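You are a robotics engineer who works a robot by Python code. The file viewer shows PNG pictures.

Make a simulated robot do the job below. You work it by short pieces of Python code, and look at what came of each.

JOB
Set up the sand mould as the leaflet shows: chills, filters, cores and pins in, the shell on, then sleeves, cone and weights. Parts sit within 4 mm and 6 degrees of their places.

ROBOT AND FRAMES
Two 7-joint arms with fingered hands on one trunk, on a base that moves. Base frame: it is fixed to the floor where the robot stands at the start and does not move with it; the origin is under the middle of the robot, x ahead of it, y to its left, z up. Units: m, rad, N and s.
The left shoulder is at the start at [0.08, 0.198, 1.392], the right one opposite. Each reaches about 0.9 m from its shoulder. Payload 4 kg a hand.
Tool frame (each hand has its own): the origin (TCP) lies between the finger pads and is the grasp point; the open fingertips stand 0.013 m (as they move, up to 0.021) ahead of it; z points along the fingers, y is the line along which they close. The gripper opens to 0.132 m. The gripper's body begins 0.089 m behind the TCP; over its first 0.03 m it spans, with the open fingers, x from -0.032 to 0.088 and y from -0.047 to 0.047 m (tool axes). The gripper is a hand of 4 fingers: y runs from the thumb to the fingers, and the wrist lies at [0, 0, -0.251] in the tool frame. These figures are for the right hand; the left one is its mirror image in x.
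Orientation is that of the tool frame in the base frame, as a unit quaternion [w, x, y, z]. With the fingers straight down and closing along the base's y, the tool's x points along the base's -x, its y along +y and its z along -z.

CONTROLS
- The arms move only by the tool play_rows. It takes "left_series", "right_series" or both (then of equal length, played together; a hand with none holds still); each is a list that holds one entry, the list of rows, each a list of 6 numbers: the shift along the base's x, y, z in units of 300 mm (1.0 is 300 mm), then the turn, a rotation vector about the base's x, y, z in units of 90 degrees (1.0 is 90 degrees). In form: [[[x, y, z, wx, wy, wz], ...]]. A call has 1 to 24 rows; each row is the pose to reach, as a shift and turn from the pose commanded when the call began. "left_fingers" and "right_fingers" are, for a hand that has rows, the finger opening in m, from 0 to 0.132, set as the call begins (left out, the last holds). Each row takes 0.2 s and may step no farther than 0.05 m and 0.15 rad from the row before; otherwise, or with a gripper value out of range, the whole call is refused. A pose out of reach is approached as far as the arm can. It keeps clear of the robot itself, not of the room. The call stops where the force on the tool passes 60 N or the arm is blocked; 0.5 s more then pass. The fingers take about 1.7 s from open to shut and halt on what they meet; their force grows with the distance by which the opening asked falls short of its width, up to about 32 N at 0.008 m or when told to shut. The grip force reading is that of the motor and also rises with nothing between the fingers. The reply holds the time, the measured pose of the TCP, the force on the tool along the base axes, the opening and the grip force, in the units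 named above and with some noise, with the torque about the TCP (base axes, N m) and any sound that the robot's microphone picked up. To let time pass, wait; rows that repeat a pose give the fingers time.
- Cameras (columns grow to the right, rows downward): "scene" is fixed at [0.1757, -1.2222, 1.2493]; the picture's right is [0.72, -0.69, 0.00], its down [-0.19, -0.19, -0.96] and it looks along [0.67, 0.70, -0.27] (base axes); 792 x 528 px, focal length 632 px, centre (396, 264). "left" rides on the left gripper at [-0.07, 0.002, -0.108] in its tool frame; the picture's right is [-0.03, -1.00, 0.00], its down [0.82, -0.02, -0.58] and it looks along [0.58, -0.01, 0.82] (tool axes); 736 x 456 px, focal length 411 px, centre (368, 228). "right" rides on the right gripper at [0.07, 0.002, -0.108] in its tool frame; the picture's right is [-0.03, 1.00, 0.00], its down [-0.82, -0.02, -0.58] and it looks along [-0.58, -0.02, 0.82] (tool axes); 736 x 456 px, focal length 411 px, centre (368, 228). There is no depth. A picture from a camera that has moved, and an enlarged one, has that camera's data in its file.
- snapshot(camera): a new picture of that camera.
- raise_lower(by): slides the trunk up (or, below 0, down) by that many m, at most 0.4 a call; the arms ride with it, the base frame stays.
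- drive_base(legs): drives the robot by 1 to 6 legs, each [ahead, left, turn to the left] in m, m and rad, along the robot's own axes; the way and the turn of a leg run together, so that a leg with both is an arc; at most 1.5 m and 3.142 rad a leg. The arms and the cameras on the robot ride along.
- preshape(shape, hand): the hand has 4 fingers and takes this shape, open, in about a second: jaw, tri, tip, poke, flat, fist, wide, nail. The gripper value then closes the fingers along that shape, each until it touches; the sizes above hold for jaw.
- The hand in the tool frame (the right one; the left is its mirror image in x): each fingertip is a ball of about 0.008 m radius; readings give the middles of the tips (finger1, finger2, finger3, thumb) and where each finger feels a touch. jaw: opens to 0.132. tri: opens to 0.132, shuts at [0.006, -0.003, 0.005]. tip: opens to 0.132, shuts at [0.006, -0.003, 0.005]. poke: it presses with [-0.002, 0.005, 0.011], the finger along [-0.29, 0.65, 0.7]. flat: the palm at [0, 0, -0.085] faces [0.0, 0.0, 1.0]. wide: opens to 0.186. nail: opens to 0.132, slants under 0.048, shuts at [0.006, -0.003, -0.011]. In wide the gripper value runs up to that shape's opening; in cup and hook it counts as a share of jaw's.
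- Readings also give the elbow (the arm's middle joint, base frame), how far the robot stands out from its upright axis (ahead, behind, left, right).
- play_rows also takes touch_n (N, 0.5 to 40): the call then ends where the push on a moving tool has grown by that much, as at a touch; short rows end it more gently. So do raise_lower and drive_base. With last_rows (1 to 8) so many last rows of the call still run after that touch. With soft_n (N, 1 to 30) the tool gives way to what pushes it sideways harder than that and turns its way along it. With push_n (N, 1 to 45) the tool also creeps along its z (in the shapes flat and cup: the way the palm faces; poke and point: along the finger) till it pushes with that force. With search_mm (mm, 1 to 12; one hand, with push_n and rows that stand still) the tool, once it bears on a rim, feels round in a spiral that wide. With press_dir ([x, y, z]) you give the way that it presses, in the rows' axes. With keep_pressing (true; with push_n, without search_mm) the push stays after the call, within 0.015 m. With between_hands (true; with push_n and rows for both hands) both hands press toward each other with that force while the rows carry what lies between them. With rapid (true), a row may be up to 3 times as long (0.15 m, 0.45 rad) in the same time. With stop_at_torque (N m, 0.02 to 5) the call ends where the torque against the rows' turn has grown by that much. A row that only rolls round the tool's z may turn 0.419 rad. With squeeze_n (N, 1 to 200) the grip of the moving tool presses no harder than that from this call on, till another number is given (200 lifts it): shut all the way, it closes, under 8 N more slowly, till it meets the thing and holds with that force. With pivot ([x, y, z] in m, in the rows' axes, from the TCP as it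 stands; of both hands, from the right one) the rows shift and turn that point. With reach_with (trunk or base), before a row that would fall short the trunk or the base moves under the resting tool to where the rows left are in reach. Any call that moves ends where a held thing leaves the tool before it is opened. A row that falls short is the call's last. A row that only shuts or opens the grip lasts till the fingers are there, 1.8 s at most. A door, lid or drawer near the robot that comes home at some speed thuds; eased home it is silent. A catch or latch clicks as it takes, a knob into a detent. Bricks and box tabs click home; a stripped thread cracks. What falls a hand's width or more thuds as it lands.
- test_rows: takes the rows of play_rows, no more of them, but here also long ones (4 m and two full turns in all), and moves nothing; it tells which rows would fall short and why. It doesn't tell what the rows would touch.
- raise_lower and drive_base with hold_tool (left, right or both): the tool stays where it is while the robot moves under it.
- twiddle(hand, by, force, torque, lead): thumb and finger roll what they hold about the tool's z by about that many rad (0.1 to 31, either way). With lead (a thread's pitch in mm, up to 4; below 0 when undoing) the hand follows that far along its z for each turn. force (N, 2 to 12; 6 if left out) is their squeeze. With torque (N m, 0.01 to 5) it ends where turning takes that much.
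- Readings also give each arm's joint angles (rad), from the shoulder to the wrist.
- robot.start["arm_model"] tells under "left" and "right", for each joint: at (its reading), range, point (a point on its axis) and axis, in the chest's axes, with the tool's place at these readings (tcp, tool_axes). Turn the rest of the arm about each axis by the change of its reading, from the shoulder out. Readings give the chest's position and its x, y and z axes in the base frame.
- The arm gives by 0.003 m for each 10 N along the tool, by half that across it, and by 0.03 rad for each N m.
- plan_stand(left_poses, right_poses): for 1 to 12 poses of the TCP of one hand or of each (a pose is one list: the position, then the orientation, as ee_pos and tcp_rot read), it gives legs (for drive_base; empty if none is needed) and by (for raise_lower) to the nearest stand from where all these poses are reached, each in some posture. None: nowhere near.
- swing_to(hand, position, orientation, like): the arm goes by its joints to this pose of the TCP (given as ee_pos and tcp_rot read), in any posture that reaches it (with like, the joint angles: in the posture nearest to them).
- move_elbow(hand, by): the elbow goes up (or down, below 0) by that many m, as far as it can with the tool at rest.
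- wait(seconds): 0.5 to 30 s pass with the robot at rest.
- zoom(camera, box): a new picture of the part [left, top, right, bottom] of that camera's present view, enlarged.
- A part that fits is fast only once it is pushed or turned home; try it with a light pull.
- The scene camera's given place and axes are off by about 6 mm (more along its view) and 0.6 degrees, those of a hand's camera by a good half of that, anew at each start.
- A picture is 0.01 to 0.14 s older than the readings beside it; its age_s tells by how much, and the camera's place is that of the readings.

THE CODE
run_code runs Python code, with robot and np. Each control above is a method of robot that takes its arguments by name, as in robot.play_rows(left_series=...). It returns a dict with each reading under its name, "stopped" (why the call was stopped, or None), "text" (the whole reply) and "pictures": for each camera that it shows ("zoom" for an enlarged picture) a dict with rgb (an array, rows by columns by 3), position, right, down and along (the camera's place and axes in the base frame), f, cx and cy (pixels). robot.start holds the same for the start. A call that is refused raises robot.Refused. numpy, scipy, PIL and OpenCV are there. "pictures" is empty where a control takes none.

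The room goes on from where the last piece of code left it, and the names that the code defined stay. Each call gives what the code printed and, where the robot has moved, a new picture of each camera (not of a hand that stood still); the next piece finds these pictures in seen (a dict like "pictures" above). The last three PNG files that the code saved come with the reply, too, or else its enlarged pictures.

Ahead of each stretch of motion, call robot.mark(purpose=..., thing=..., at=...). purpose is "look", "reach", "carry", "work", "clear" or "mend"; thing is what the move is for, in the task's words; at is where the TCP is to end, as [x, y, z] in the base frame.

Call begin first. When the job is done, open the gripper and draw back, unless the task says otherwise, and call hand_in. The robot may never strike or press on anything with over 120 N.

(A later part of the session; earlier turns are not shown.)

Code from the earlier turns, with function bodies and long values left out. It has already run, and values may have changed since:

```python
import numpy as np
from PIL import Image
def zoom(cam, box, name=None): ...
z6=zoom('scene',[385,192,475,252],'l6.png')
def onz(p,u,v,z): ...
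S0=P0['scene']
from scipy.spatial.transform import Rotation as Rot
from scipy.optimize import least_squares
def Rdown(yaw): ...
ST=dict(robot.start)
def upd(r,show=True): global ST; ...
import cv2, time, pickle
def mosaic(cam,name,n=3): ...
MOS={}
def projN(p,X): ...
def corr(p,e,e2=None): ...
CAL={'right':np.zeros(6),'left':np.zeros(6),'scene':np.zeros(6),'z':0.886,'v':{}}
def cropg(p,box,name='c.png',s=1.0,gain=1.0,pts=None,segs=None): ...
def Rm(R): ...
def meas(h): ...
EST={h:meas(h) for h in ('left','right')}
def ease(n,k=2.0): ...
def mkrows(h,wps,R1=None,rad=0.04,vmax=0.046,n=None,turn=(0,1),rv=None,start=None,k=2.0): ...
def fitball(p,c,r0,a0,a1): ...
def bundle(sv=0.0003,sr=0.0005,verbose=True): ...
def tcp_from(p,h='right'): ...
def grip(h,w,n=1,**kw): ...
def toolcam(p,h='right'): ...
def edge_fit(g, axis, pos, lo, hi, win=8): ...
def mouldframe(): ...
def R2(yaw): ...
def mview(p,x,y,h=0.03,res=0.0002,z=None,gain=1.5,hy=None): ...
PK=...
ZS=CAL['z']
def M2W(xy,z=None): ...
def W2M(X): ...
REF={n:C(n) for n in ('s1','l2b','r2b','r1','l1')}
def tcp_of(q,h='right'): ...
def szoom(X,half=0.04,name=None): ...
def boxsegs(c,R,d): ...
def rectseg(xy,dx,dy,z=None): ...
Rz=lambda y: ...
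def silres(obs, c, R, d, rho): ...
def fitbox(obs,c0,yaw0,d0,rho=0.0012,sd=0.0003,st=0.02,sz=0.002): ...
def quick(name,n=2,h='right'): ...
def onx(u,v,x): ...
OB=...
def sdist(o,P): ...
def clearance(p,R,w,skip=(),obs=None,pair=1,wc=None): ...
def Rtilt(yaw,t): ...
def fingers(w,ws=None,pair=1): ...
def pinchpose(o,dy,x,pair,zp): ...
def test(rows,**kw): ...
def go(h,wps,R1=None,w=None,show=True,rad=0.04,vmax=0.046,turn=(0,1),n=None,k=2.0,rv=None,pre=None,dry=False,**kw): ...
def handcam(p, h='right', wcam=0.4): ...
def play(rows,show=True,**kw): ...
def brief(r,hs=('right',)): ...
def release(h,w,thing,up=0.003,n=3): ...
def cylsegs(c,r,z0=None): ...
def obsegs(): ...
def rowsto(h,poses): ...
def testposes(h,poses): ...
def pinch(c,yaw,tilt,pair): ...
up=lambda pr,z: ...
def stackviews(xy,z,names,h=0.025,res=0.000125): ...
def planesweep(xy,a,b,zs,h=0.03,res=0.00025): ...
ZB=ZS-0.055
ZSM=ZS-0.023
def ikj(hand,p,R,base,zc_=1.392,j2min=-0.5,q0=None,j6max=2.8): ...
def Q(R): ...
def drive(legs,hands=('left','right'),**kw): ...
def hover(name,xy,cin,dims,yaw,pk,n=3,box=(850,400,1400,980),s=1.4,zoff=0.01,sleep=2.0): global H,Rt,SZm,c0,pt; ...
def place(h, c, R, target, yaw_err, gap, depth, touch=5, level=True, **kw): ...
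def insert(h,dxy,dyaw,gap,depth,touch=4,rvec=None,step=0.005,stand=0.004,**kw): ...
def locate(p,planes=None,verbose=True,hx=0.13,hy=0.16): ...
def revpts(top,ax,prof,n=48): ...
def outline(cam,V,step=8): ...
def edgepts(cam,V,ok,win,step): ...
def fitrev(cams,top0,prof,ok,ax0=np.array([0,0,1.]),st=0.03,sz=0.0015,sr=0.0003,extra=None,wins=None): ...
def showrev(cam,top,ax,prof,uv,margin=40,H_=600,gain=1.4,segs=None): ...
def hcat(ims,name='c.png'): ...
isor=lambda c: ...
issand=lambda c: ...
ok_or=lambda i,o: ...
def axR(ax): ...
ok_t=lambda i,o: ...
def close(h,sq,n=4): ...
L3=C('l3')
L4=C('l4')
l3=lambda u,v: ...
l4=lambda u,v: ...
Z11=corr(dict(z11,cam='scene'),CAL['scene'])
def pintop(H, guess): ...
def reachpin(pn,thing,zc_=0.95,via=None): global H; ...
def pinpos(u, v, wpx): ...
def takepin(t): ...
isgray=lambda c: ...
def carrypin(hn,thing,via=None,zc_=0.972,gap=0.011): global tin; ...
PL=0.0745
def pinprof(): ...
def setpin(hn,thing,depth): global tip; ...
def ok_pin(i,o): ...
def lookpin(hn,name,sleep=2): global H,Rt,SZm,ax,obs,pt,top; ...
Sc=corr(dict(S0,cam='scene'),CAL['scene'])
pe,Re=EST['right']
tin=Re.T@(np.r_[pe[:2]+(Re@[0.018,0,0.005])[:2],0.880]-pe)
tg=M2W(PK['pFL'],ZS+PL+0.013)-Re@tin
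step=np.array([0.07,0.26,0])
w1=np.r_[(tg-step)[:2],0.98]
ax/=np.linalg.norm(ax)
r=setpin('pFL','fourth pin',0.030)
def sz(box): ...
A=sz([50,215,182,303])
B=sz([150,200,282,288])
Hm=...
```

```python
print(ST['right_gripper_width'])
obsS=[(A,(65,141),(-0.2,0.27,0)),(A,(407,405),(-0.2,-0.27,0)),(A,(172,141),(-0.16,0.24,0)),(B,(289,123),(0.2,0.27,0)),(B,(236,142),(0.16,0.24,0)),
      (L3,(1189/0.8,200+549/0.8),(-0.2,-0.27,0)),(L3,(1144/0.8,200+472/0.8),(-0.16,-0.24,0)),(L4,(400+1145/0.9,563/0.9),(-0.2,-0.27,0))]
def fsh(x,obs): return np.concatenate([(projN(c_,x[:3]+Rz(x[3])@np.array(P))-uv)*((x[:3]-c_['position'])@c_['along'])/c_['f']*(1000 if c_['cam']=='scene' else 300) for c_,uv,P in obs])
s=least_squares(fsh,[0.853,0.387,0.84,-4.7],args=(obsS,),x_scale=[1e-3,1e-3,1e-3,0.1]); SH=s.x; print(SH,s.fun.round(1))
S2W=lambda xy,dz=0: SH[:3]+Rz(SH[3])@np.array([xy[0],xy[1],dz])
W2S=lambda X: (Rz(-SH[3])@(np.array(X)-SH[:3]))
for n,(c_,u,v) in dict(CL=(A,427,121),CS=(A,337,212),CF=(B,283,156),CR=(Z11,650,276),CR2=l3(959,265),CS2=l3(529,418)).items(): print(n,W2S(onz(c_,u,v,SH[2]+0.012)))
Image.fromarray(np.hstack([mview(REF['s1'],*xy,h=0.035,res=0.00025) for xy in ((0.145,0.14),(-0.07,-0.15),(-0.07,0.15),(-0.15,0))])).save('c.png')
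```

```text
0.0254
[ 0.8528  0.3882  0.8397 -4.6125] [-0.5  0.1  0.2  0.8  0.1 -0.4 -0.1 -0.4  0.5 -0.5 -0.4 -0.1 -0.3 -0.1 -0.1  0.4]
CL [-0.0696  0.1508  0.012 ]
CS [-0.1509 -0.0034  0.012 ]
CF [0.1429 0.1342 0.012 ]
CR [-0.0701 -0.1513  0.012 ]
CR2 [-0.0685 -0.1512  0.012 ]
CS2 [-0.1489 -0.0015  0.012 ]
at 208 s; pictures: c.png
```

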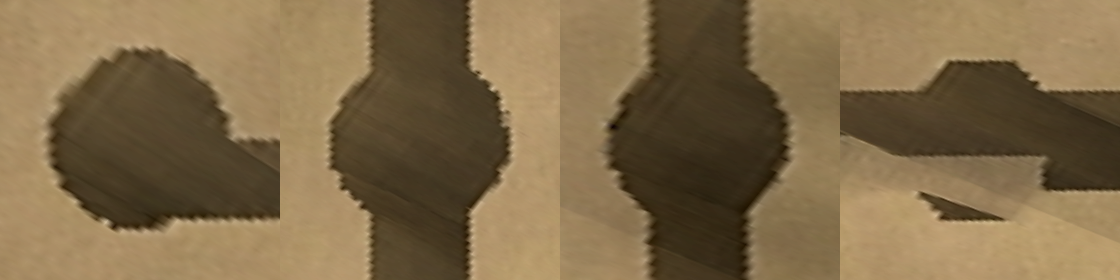

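```python
COL={'CF':(0.145,0.14),'CR':(-0.07,-0.15),'CL':(-0.07,0.15),'CS':(-0.15,0.0)}
gl=S2W(COL['CF'],0.0135); gr=S2W(COL['CR'],0.0135); GY=SH[3]+53.4; print(gl,gr,GY)
for hd in (0,-8,-15):
    for bx in (0.34,0.37,0.40):
        for by in (0.33,0.39):
            b=(bx,by,np.radians(hd)); o_=[]
            for h,g_,d_ in (('left',gl,[0.02,0,0]),('left',gl,[0,0,0.03]),('right',gr,[-0.02,0,0]),('right',gr,[0,0,0.03])):
                q,e=ikj(h,g_+d_,Rdown(GY),b,1.315,j2min=-0.45); o_.append((q,e))
            print(hd,bx,by,[round(e*1000) for q,e in o_],o_[0][0].round(2),o_[3][0].round(2))
```

```text
[1.0086 0.5161 0.8532] [0.7709 0.2443 0.8532] 48.787451254802995
0 0.34 0.33 [0, 0, 0, 0] [-0.02  1.16 -0.12  0.35  2.64  1.67 -1.2 ] [-0.3  -0.38  1.07  1.26  2.11  2.56 -0.01]
0 0.34 0.39 [3, 0, 0, 0] [-0.12  1.23 -0.21  0.34  2.66  1.62 -1.09] [-0.14 -0.44  1.1   1.29  2.11  2.56 -0.17]
0 0.37 0.33 [0, 0, 0, 0] [-0.02  0.76  0.21  0.64  2.5   1.97 -1.34] [-0.33 -0.41  0.95  1.48  1.98  2.71 -0.11]
0 0.37 0.39 [0, 0, 0, 0] [-0.12  0.8   0.17  0.62  2.51  1.94 -1.23] [-0.16 -0.43  0.91  1.56  1.93  2.77 -0.33]
0 0.4 0.33 [0, 0, 0, 3] [-0.02  0.55  0.36  0.79  2.42  2.11 -1.42] [-0.36 -0.45  0.85  1.64  1.9   2.8  -0.16]
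0 0.4 0.39 [0, 0, 0, 10] [-0.13  0.59  0.33  0.78  2.43  2.1  -1.3 ] [-0.17 -0.45  0.75  1.76  1.9   2.8  -0.35]
-8 0.34 0.33 [0, 0, 0, 0] [ 0.14  0.78  0.2   0.62  2.51  1.95 -1.35] [-0.44 -0.25  1.02  1.16  2.14  2.52  0.02]
-8 0.34 0.39 [0, 0, 0, 0] [ 0.04  0.81  0.17  0.61  2.51  1.93 -1.24] [-0.29 -0.32  1.07  1.19  2.14  2.52 -0.13]
-8 0.37 0.33 [0, 0, 0, 0] [ 0.14  0.57  0.36  0.77  2.43  2.1  -1.43] [-0.47 -0.34  1.02  1.3   2.08  2.6  -0.01]
-8 0.37 0.39 [0, 0, 0, 0] [ 0.03  0.59  0.33  0.77  2.43  2.09 -1.32] [-0.31 -0.41  1.05  1.34  2.08  2.6  -0.18]
-8 0.4 0.33 [0, 0, 0, 0] [ 0.14  0.4   0.48  0.89  2.36  2.2  -1.5 ] [-0.5  -0.37  0.88  1.52  1.94  2.77 -0.13]
-8 0.4 0.39 [0, 0, 0, 0] [ 0.03  0.42  0.45  0.89  2.36  2.2  -1.38] [-0.32 -0.42  0.88  1.58  1.9   2.8  -0.34]
-15 0.34 0.33 [0, 0, 0, 0] [ 0.29  0.62  0.32  0.73  2.45  2.06 -1.44] [-0.56 -0.14  0.97  1.09  2.17  2.49  0.04]
-15 0.34 0.39 [0, 0, 0, 0] [ 0.18  0.64  0.3   0.73  2.45  2.06 -1.33] [-0.42 -0.2   1.02  1.11  2.17  2.49 -0.1 ]
-15 0.37 0.33 [0, 0, 0, 0] [ 0.29  0.44  0.45  0.85  2.38  2.17 -1.51] [-0.58 -0.25  1.    1.2   2.12  2.55  0.02]
-15 0.37 0.39 [0, 0, 0, 0] [ 0.18  0.46  0.43  0.86  2.38  2.17 -1.39] [-0.43 -0.33  1.07  1.2   2.13  2.53 -0.12]
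-15 0.4 0.33 [0, 0, 0, 0] [ 0.29  0.29  0.55  0.96  2.32  2.27 -1.57] [-0.61 -0.31  0.92  1.39  2.01  2.68 -0.07]
-15 0.4 0.39 [0, 0, 0, 0] [ 0.17  0.3   0.53  0.97  2.32  2.27 -1.45] [-0.44 -0.37  0.94  1.43  2.    2.69 -0.24]
at 208 s; pictures: none, as the robot has not moved
```

```python
def basepose():
    a=np.array(ST['chest axes']); c=np.array(ST['chest position']); hd=np.degrees(np.arctan2(a[0][1],a[0][0]))
    return np.array([c[0],c[1],0]),hd
def legto(bx,by,hd):
    b,h0=basepose(); d=Rz(-h0)@(np.array([bx,by,0])-b); dth=np.radians(hd-h0)
    if abs(dth)>1e-3:  # way and turn run together along an arc
        d=Rz(-np.degrees(dth)/2)@d*(dth/2)/np.sin(dth/2)
    return [float(d[0]),float(d[1]),float(dth)]
def before(p,R,bx,by,hd):
    b,h0=basepose(); D=Rz(h0-hd); return b+D@(np.array(p)-[bx,by,0]),D@R
def both(wl,Rl,wr,Rr,n=None,dry=False,kl={},kr={},**kw):
    a=mkrows('left',wl,Rl,**kl); b=mkrows('right',wr,Rr,**kr); n=n or max(len(a),len(b))
    rows={'left':mkrows('left',wl,Rl,n=n,**kl),'right':mkrows('right',wr,Rr,n=n,**kr)}
    ok=test(rows)
    if dry: print(n,ok); return
    assert ok
    return play(rows,**kw)
def trunk(by,**kw):
    r=robot.raise_lower(by=by,**kw); upd(r,False)
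    for h in ('left','right'): EST[h]=meas(h)
    brief(r,('left','right')); print(r['chest position']); return r
goal=(0.35,0.33,-10); print(basepose(),legto(*goal))
pl,Rl=before(np.r_[gl[:2],0.97],Rdown(GY),*goal); pr,Rr=before(np.r_[gr[:2],0.97],Rdown(GY),*goal); print(pl,pr)
p0=EST['right'][0]
robot.mark(purpose='reach',thing='shell',at=gr.tolist())
r=both([pl],Rl,[[p0[0],p0[1],0.97],pr],Rr,kr=dict(rad=0.02,turn=(0.13,1)),left_fingers=0.066,right_fingers=0.066)
r=drive([legto(*goal)])
```

```text
(array([0.3741, 0.1598, 0.    ]), np.float64(-0.4984607058540347)) [-0.03961560550755446, 0.16747317602064246, -0.1658331446904651]
[0.9929 0.4521 0.97  ] [0.8034 0.1448 0.97  ]
t 210.5 stopped: None
left [0.9947 0.4537 0.9679] est [0.9934 0.4526 0.9694] yaw 58.6 zax [ 0.001 -0.002 -1.   ] F [0.6, -0.2, -0.1]  T [0.0, -0.01, 0.01] w 0.0665 gf 0.2
right [0.8042 0.1439 0.9695] est [0.8036 0.1445 0.9699] yaw 58.4 zax [ 0.003 -0.001 -1.   ] F [0.0, 0.3, -0.7]  T [0.0, 0.01, 0.02] w 0.0648 gf 0.0
t 212.6 stopped: None
left [1.0092 0.5219 0.9681] est [1.0092 0.5219 0.9681] yaw 49.2 zax [-0.    -0.004 -1.   ] F [0.4, 0.6, 0.0]  T [0.02, 0.02, -0.04] w 0.0665 gf 0.0
right [0.7737 0.2458 0.9697] est [0.7737 0.2458 0.9697] yaw 49.0 zax [ 0.002 -0.004 -1.   ] F [-0.7, -0.6, 0.3]  T [0.01, 0.01, 0.01] w 0.0648 gf 0.0
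[0.3466, 0.3306, -0.167] [0.3496, 0.3314, 1.4042]
at 213 s; pictures: scene, right, left
```

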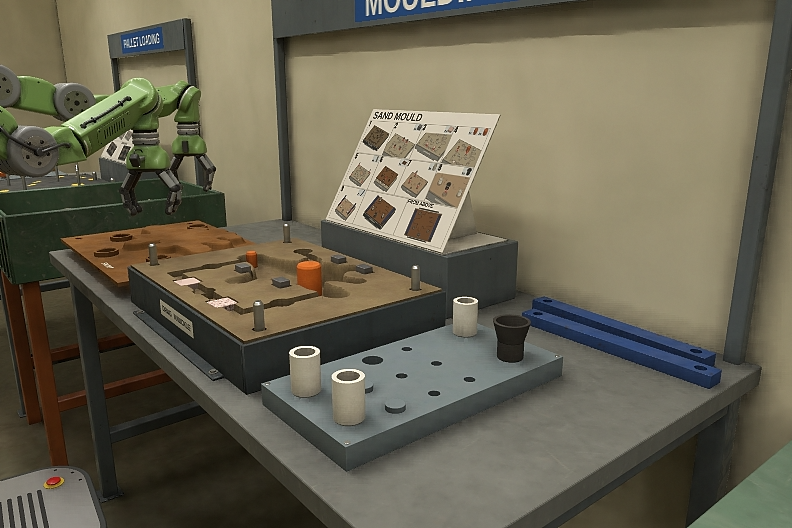

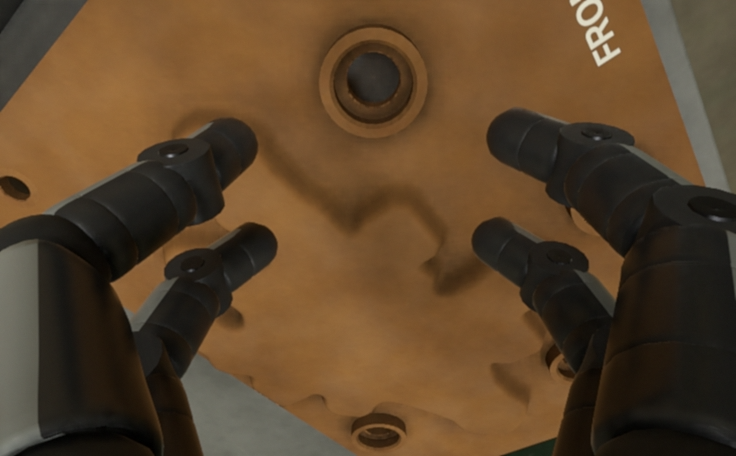

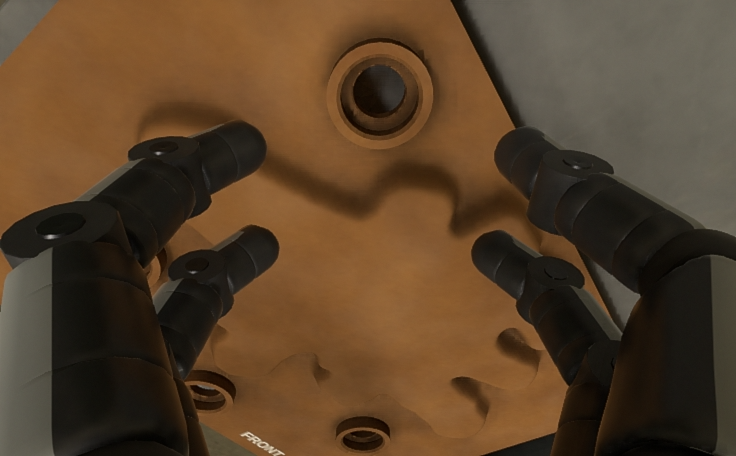

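```python
mosaic('left','l6',2); mosaic('right','r6',2)
M_=sz([140,215,430,345]); 
sg=[]
for k in ('c1','c2','c3','c4'): sg+=rectseg(PK[k],0.022,0.03,ZS+0.012)
for k in ('f1','f2'): sg+=rectseg(PK[k],0.04,0.04,ZS-0.001)
sg+=cylsegs(M2W(PK['big'],ZB+0.0665),0.022)+cylsegs(M2W(PK['small'],ZSM+0.0348),0.009)
cropg(M_,[0,80,792,450],'c.png',1.7,1.4,segs=sg)
PINTOP={}; ims=[]
for k in ('pNR','pNL','pFR','pFL'):
    Z=szoom(M2W(PK[k],ZS+0.03)); pf=[(0.005,0),(0.008,0.005),(0.008,0.04)]
    t_=M2W(PK[k],ZS+0.045); ims.append(showrev(Z,t_,np.array([0,0,1.]),pf,np.zeros((0,2)),margin=15,H_=380))
hcat(ims,'d.png')
```

```text
at 213 s; pictures: c.png, d.png
```

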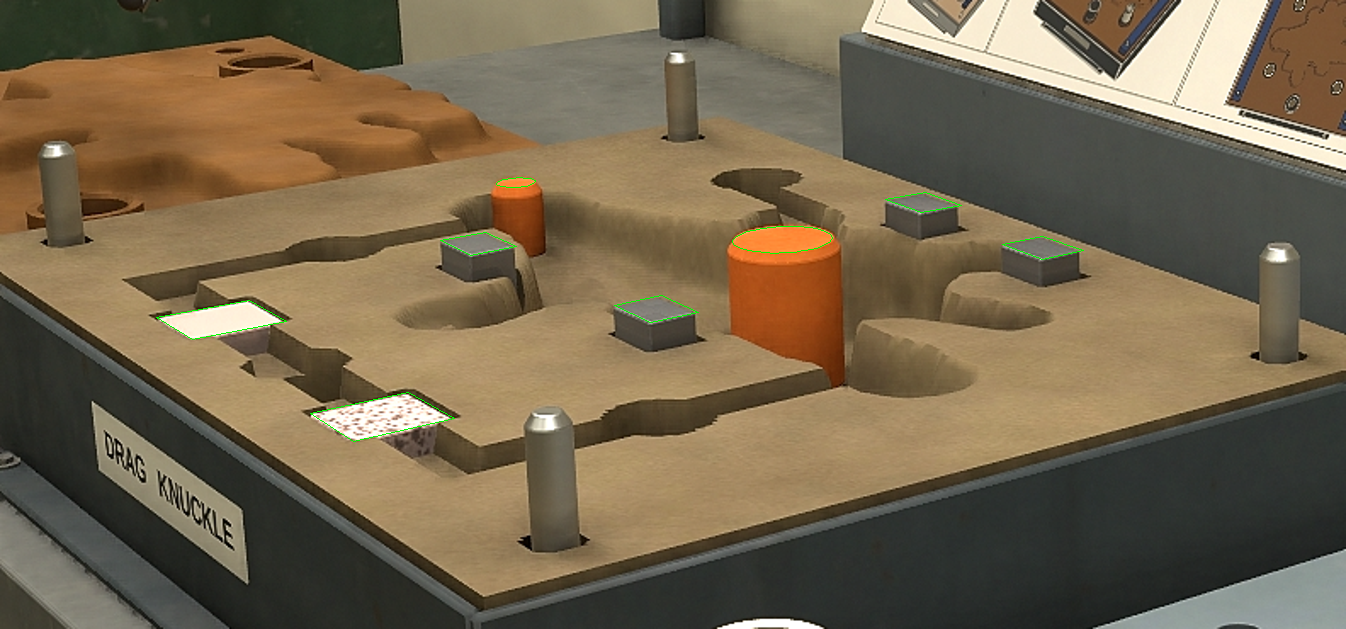

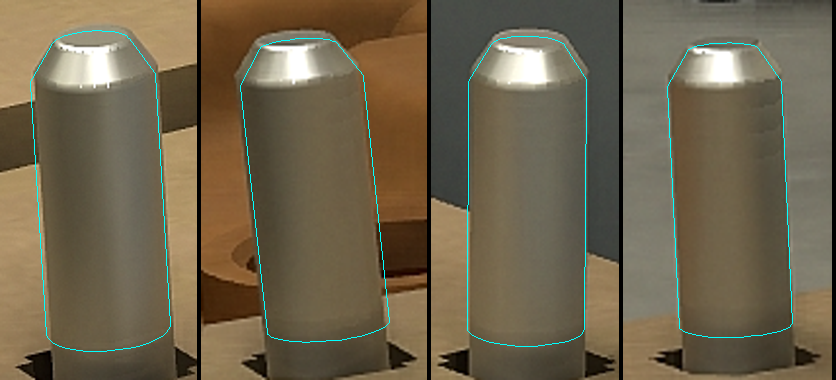

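```python
r=trunk(-0.088)
time.sleep(1.5)
mosaic('left','l7',2); mosaic('right','r7',2)
HL=handcam(MOS['l7'],'left',0.5); HR=handcam(MOS['r7'],'right',0.5)
def ballsegs(h,w):
    p_,R_=tcp_of(HL if h=='left' else HR,h); S=[]
    cam=HL if h=='left' else HR
    for sx in (1,-1):
        for sy in (1,-1):
            c_=p_+R_@np.array([0.018*sx,sy*(w/2+0.008),0.005]); d=c_-cam['position']; d/=np.linalg.norm(d); e1=np.cross(d,[0,0,1]); e1/=np.linalg.norm(e1); e2=np.cross(d,e1)
            a=np.linspace(0,2*np.pi,25); S.append(c_+0.008*(np.outer(np.cos(a),e1)+np.outer(np.sin(a),e2)))
    return S
a=np.array(cropg(HL,[380,150,1100,650],None,1,1.4,segs=cylsegs(S2W(COL['CF'],0.012),0.029)+ballsegs('left',0.066)))
b=np.array(cropg(HR,[380,150,1100,650],None,1,1.4,segs=cylsegs(S2W(COL['CR'],0.012),0.029)+ballsegs('right',0.065)))
hcat([a,b])
```

```text
t 214.2 stopped: None
left [1.0092 0.5202 0.8827] est [1.0092 0.5202 0.8827] yaw 49.0 zax [ 0.001 -0.002 -1.   ] F [0.3, 0.1, 0.5]  T [-0.02, 0.02, -0.02] w 0.0665 gf 0.1
right [0.7714 0.2447 0.8822] est [0.7714 0.2447 0.8822] yaw 49.0 zax [ 0.001 -0.002 -1.   ] F [-0.3, -0.1, 0.2]  T [-0.01, 0.0, 0.01] w 0.0648 gf 0.0
[0.3499, 0.3292, 1.3163]
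at 214 s; pictures: scene, right, left, c.png
```

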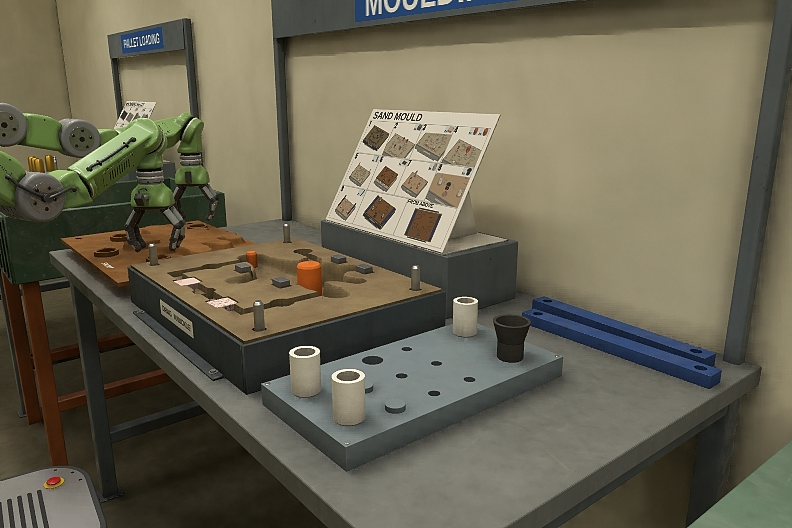

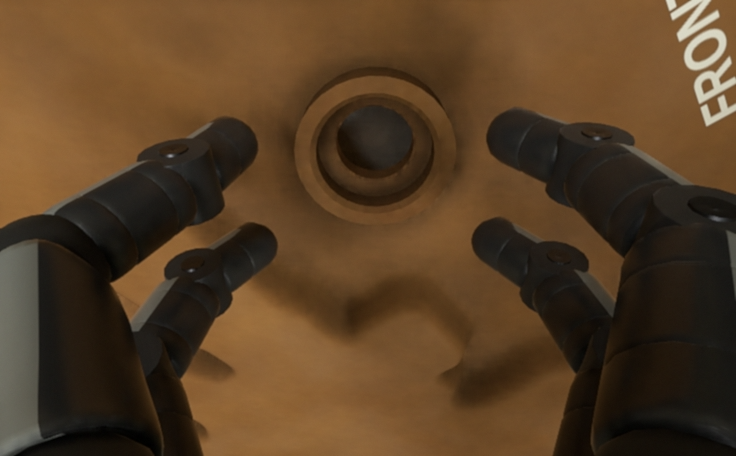

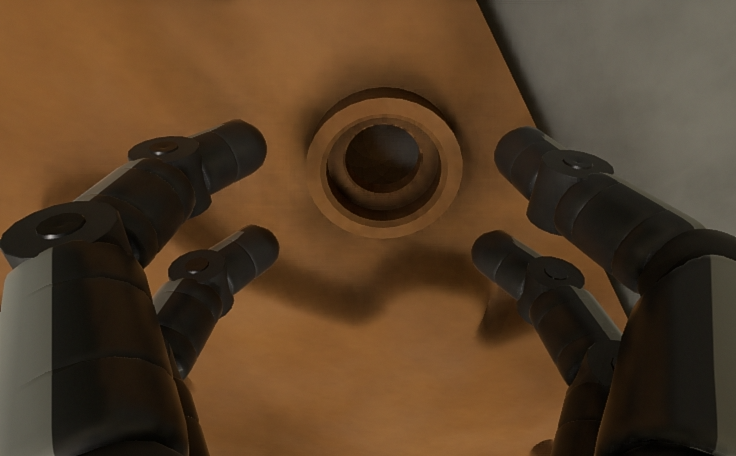

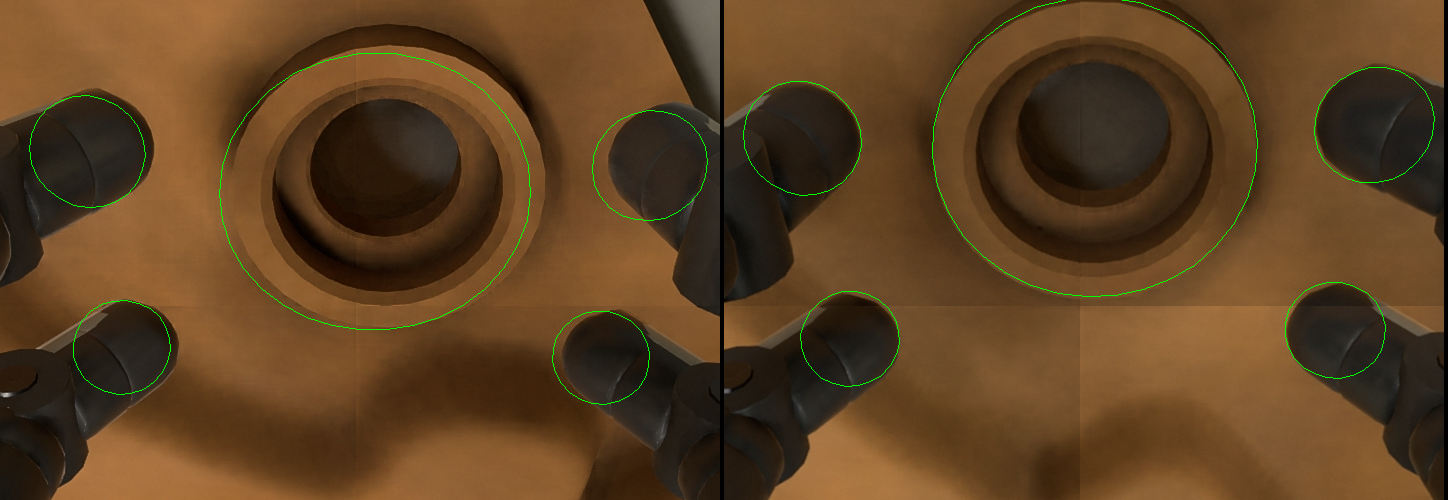

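```python
CAL['left'][:3]+=np.array([-0.0018,0.0006,0])
EST['left']=tcp_of(handcam(MOS['l7'],'left',0.5),'left'); EST['right']=tcp_of(HR)
Rg=Rdown(GY)
tl=np.r_[gl[:2],0.8525]-Rg[:,1]*0.0008; tr=np.r_[gr[:2],0.8525]
print(EST['left'][0],EST['right'][0])
r=both([tl+[0,0,0.018],tl],Rg,[tr+[0,0,0.018],tr],Rg,kl=dict(rad=0.006,vmax=0.008),kr=dict(rad=0.006,vmax=0.008),touch_n=5)
szoom(gr,name='c.png');
```

```text
[1.0095 0.5203 0.8825] [0.7724 0.2445 0.8823]
t 215.9 stopped: None
left [1.0082 0.5159 0.8536] est [1.0089 0.5157 0.8528] yaw 49.0 zax [ 0.  0. -1.] F [1.7, 2.3, 3.4]  T [0.03, 0.02, 0.01] w 0.0666 gf 0.0
 touch [[-0.0175, 0.0426, 0.0147], [0.0176, 0.0422, 0.0139], [0.0172, -0.0425, 0.0151], None]
right [0.7704 0.2451 0.8533] est [0.7708 0.2446 0.8527] yaw 49.1 zax [ 0.002  0.001 -1.   ] F [-0.8, -0.8, 2.6]  T [0.04, 0.06, 0.01] w 0.0647 gf 0.0
 touch [[0.018, 0.0426, 0.0141], [-0.0184, 0.0422, 0.0142], [-0.0184, -0.0423, 0.0135], None]
at 216 s; pictures: scene, right, left, c.png
```

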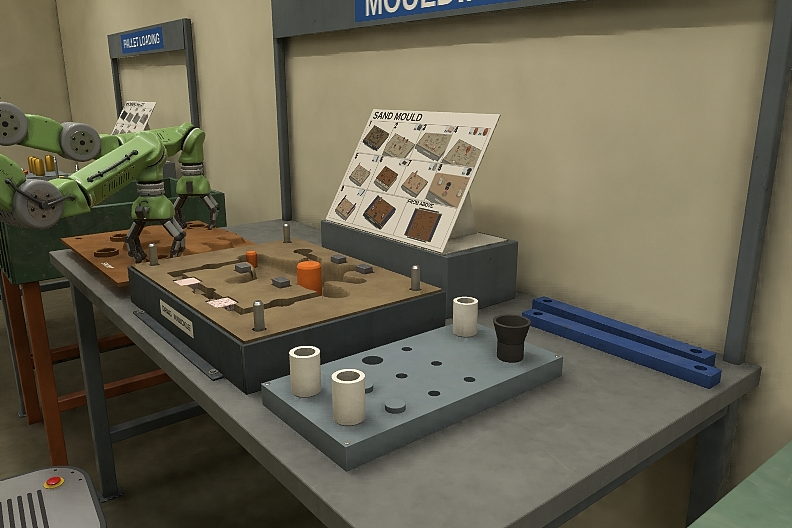

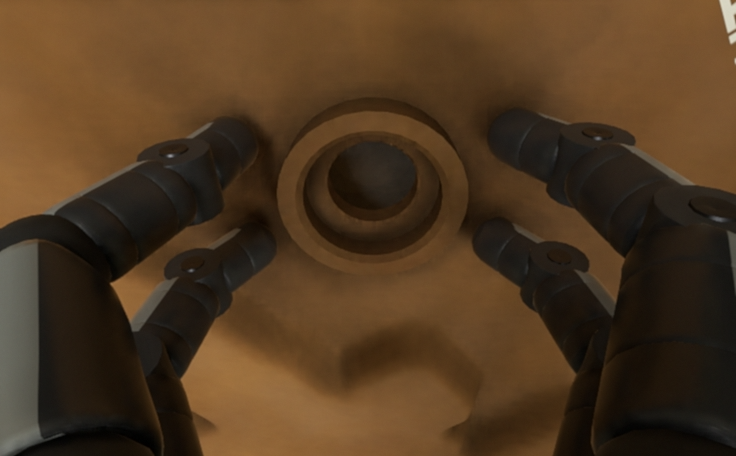

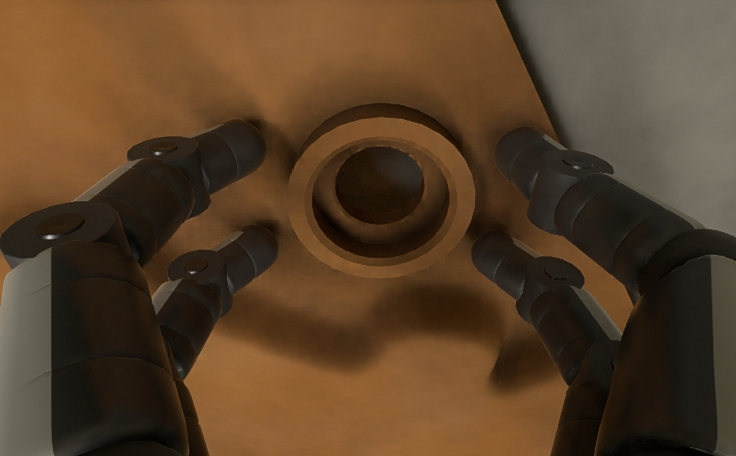

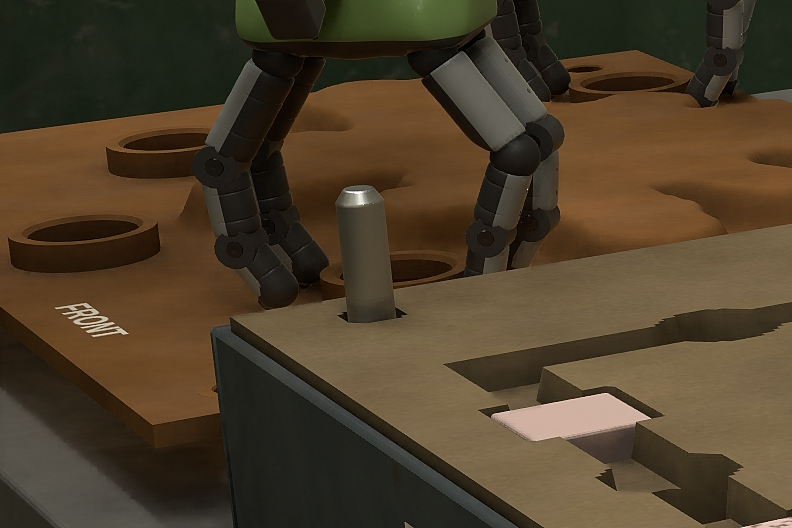

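```python
rows=np.tile([0,0,0.0007/0.3,0,0,0],(7,1))
r=play({'left':rows,'right':rows},left_fingers=0.0,right_fingers=0.0,squeeze_n=200)
print(r['left_fingertips'],r['right_fingertips'])
a=zoom('left',[220,70,540,310]); b=zoom('right',[215,70,535,310]); hcat([a['rgb'],b['rgb']])
```

```text
t 219.0 stopped: None
left [1.0086 0.5142 0.8514] est [1.0088 0.5152 0.8529] yaw 48.7 zax [-0.003  0.001 -1.   ] F [0.0, -2.1, -0.1] [-0.4, -1.77, 1.54] T [-0.04, -0.07, -0.05] w 0.0414 gf 32.2
 touch [[-0.0164, 0.025, 0.0046], [0.015, 0.0226, 0.004], [0.0147, -0.0221, 0.0034], [-0.0168, -0.024, 0.0053]]
right [0.7719 0.2437 0.8533] est [0.7711 0.2443 0.8534] yaw 49.0 zax [ 0.002  0.001 -1.   ] F [-2.4, -3.8, -0.1] [-0.28, -0.82, 0.31] T [0.05, -0.03, -0.02] w 0.0406 gf 32.4
 touch [[0.0154, 0.0242, 0.0045], [-0.0167, 0.0249, 0.0045], [-0.0169, -0.0236, 0.0047], [0.0169, -0.0228, 0.0038]]
[[-0.0183, 0.0287, 0.0038], [0.0177, 0.027, 0.0035], [0.0177, -0.0255, 0.0047], [-0.0198, -0.0276, 0.0051]] [[0.0181, 0.0282, 0.0041], [-0.0177, 0.0282, 0.0041], [-0.0186, -0.028, 0.0045], [0.0203, -0.0249, 0.0041]]
at 219 s; pictures: scene, right, left, c.png
```

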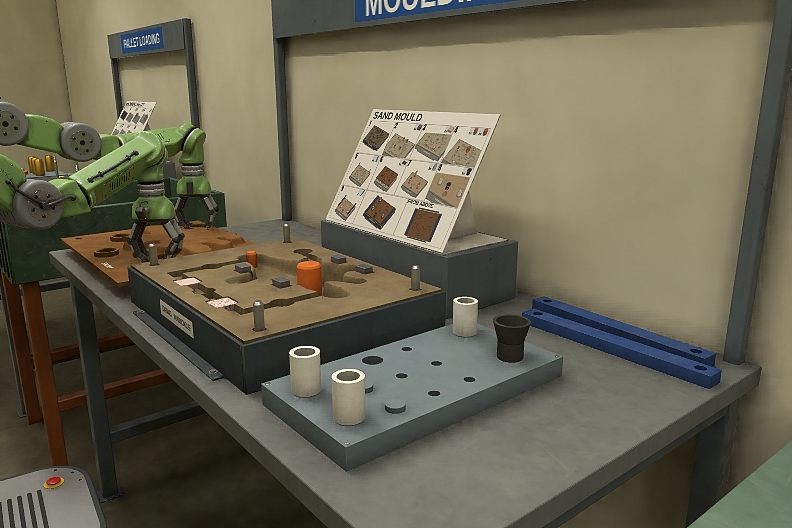

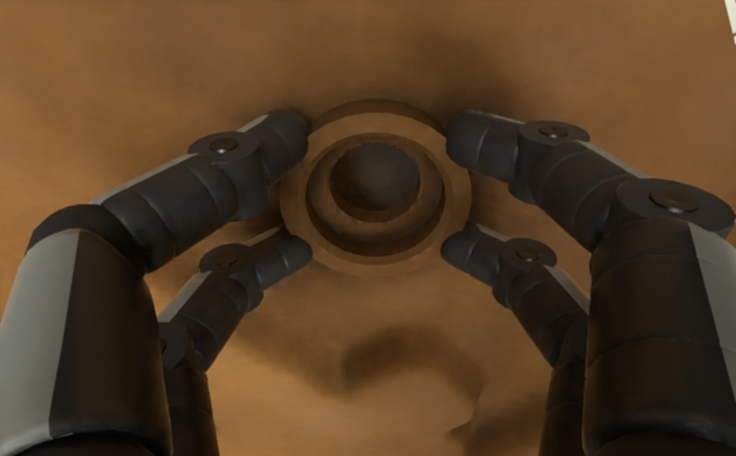

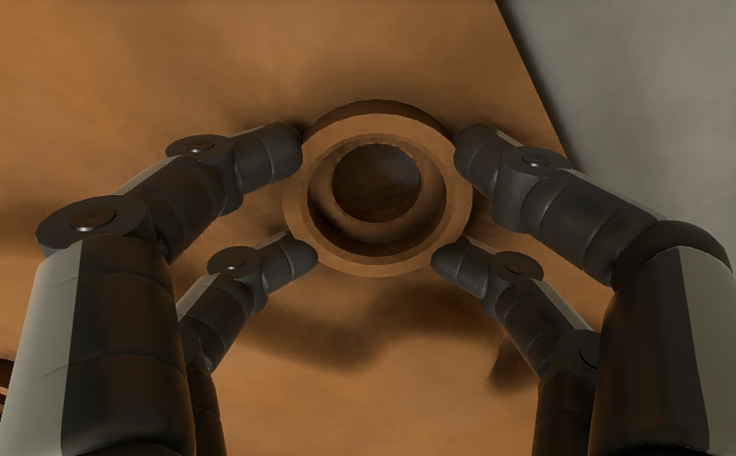

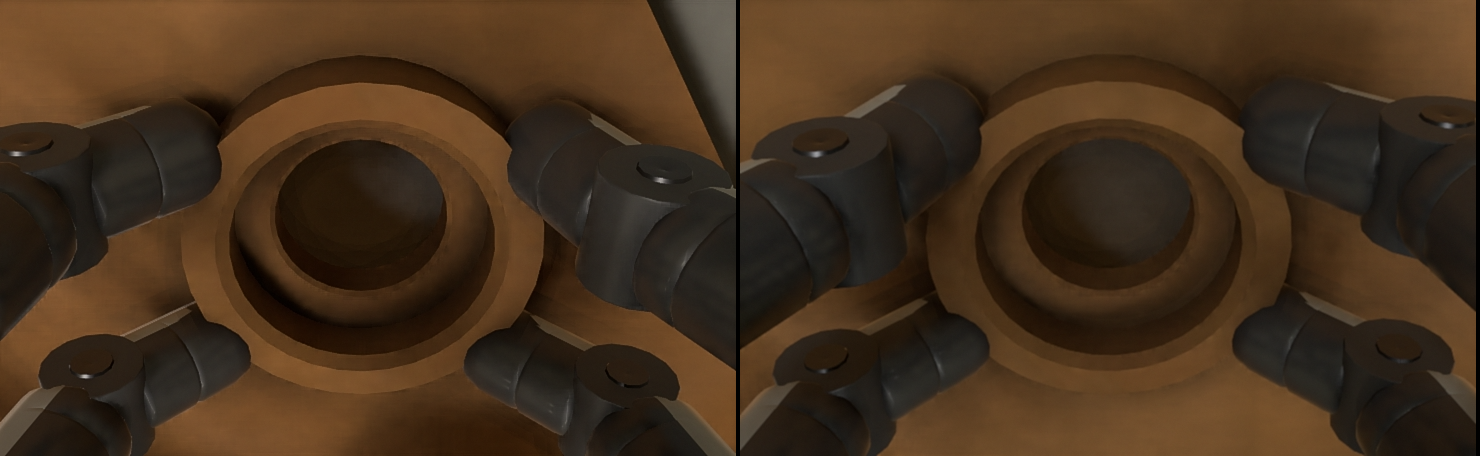

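```python
G0=(a,b)
robot.mark(purpose='carry',thing='shell',at=(tr+[0,0,0.012]).tolist())
r=trunk(0.014)
print(r['left_fingertips'],r['right_fingertips'])
a=zoom('left',[220,70,540,310]); b=zoom('right',[215,70,535,310]); hcat([a['rgb'],b['rgb']])
A1=sz([50,215,182,303]); Image.fromarray(A1['rgb']).save('d.png')
```

```text
t 219.9 stopped: None
left [1.0091 0.5157 0.8602] est [1.0091 0.5157 0.8602] yaw 48.8 zax [ 0.    -0.011 -1.   ] F [-0.9, -1.2, -14.8]  T [-0.34, -0.15, -0.08] w 0.0413 gf 32.1
 touch [[-0.0162, 0.0255, 0.0049], [0.0147, 0.0224, 0.0042], [0.0158, -0.0222, 0.0045], [-0.017, -0.0241, 0.0051]]
right [0.7729 0.2451 0.8685] est [0.7729 0.2451 0.8685] yaw 49.0 zax [ 0.006 -0.008 -1.   ] F [0.0, -0.1, -18.1]  T [-0.32, -0.21, 0.0] w 0.0407 gf 32.0
 touch [[0.0157, 0.0244, 0.0037], [-0.0162, 0.025, 0.0048], [-0.0159, -0.0241, 0.0051], [0.0171, -0.0217, 0.0041]]
[0.3529, 0.3309, 1.3283]
[[-0.0188, 0.0305, 0.0046], [0.0182, 0.0262, 0.0033], [0.018, -0.0251, 0.0043], [-0.0198, -0.0276, 0.0051]] [[0.0181, 0.0282, 0.0041], [-0.0182, 0.0289, 0.0048], [-0.0167, -0.0281, 0.0055], [0.0203, -0.0249, 0.0041]]
at 220 s; pictures: scene, right, left, c.png, d.png
```

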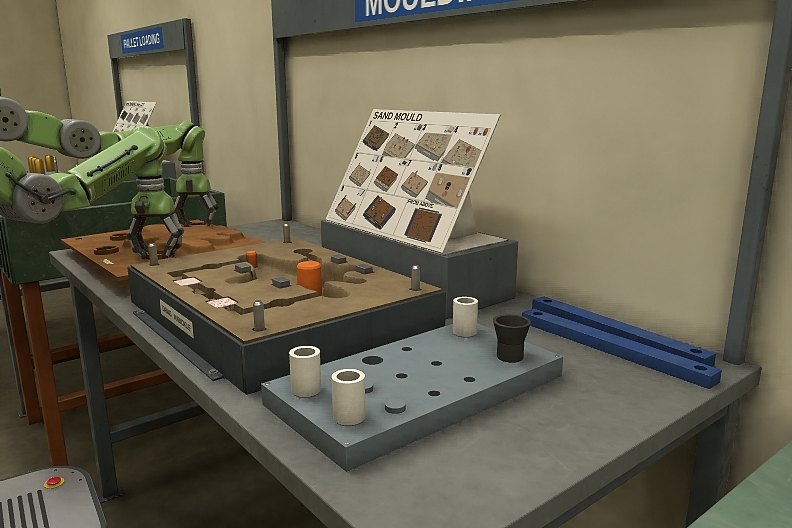

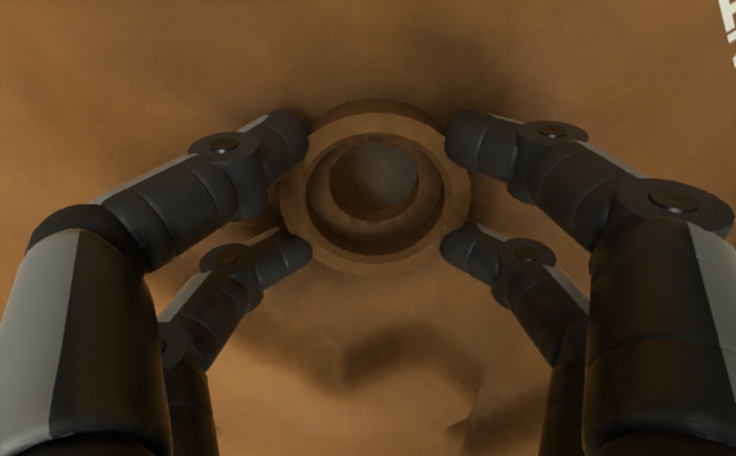

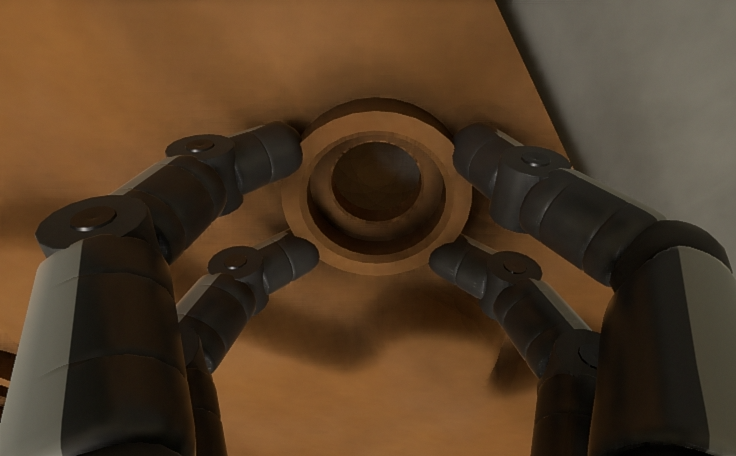

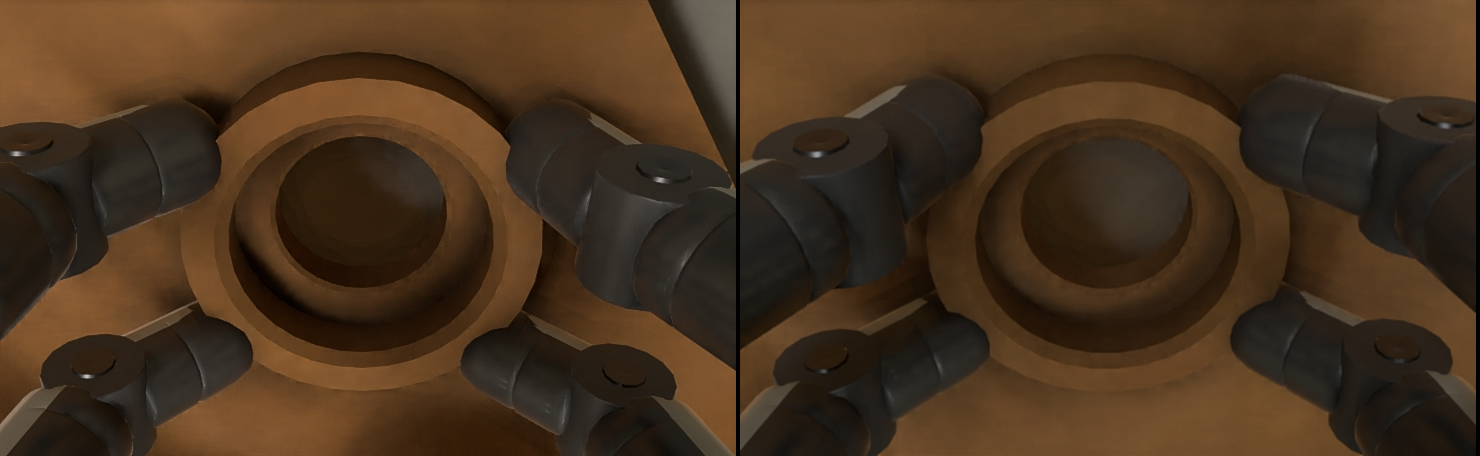

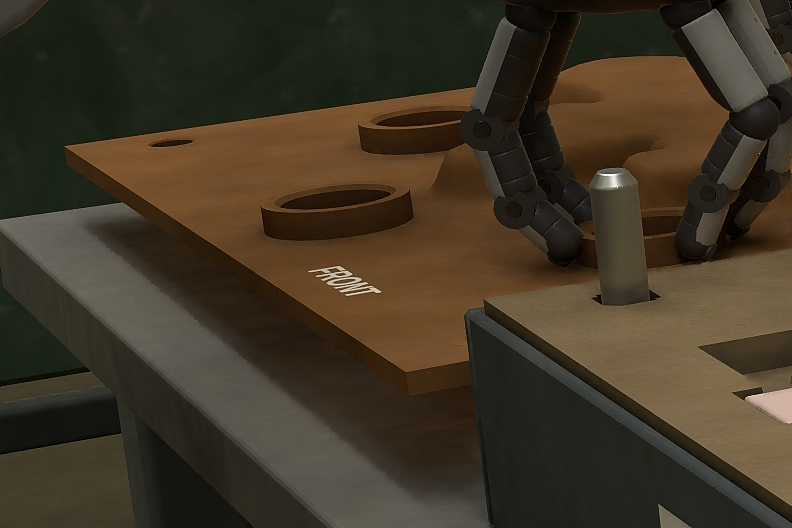

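```python
def rigid(dp,rv,centre,n=3,fr=None):
    rows={}
    for h in ('left','right'):
        p0=EST[h][0]; L=[]
        for f in (fr if fr is not None else ease(n,1.5)):
            D=Rot.from_rotvec(np.array(rv)*f).as_matrix(); L.append(np.r_[(centre+D@(p0-centre)-p0+np.array(dp)*f)/0.3,np.array(rv)*f/(np.pi/2)])
        rows[h]=np.array(L)
    return rows
def slip():
    a=zoom('left',[220,70,540,310]); b=zoom('right',[215,70,535,310]); out=[]
    for p_,q_ in zip(G0,(a,b)):
        g0=p_['rgb'].astype(np.float32).mean(2); g1=q_['rgb'].astype(np.float32).mean(2); o=[]
        f=lambda g: cv2.GaussianBlur(np.log(g+5),(0,0),1)-cv2.GaussianBlur(np.log(g+5),(0,0),5)
        for (t,b_,l,r_) in ((45,150,290,440),(320,405,290,440)):
            Cc=cv2.matchTemplate(f(g1)[t-25:b_+25,l-15:r_+15],f(g0)[t:b_,l:r_],cv2.TM_CCOEFF_NORMED); j,i=np.unravel_index(np.argmax(Cc),Cc.shape); o.append((int(i-15),int(j-25)))
        out.append(o)
    print('collar shift px (left,right):',out); return a,b
slip()
mid=0.5*(EST['left'][0]+EST['right'][0])
rows=rigid([0,0,0.018],Rz(SH[3])@np.array([0.0267,0.0152,0]),mid,n=4); assert test(rows)
robot.mark(purpose='carry',thing='shell',at=(tr+[0,0,0.115]).tolist())
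r=play(rows)
a,b=slip(); hcat([a['rgb'],b['rgb']])
```

```text
collar shift px (left,right): [[(-2, -4), (1, -3)], [(1, 0), (-2, -2)]]
t 221.2 stopped: None
left [1.0111 0.5168 0.8852] est [1.0111 0.5168 0.8852] yaw 49.0 zax [-0.013  0.025 -1.   ] F [1.8, 2.0, -15.6]  T [-0.23, -0.19, -0.1] w 0.0413 gf 32.0
 touch [[-0.0159, 0.0258, 0.0047], [0.0148, 0.0232, 0.0034], [0.0148, -0.0215, 0.0039], [-0.0169, -0.0243, 0.0046]]
right [0.7729 0.2456 0.8819] est [0.7729 0.2452 0.8836] yaw 48.8 zax [-0.013  0.023 -1.   ] F [-2.2, -2.8, -17.3]  T [-0.26, -0.35, 0.06] w 0.0407 gf 32.1
 touch [[0.0162, 0.0239, 0.0035], [-0.0159, 0.0253, 0.0043], [-0.0164, -0.0237, 0.0049], [0.0181, -0.0208, 0.0039]]
collar shift px (left,right): [[(-3, -5), (0, -5)], [(2, 0), (-1, -1)]]
at 221 s; pictures: scene, right, left, c.png
```

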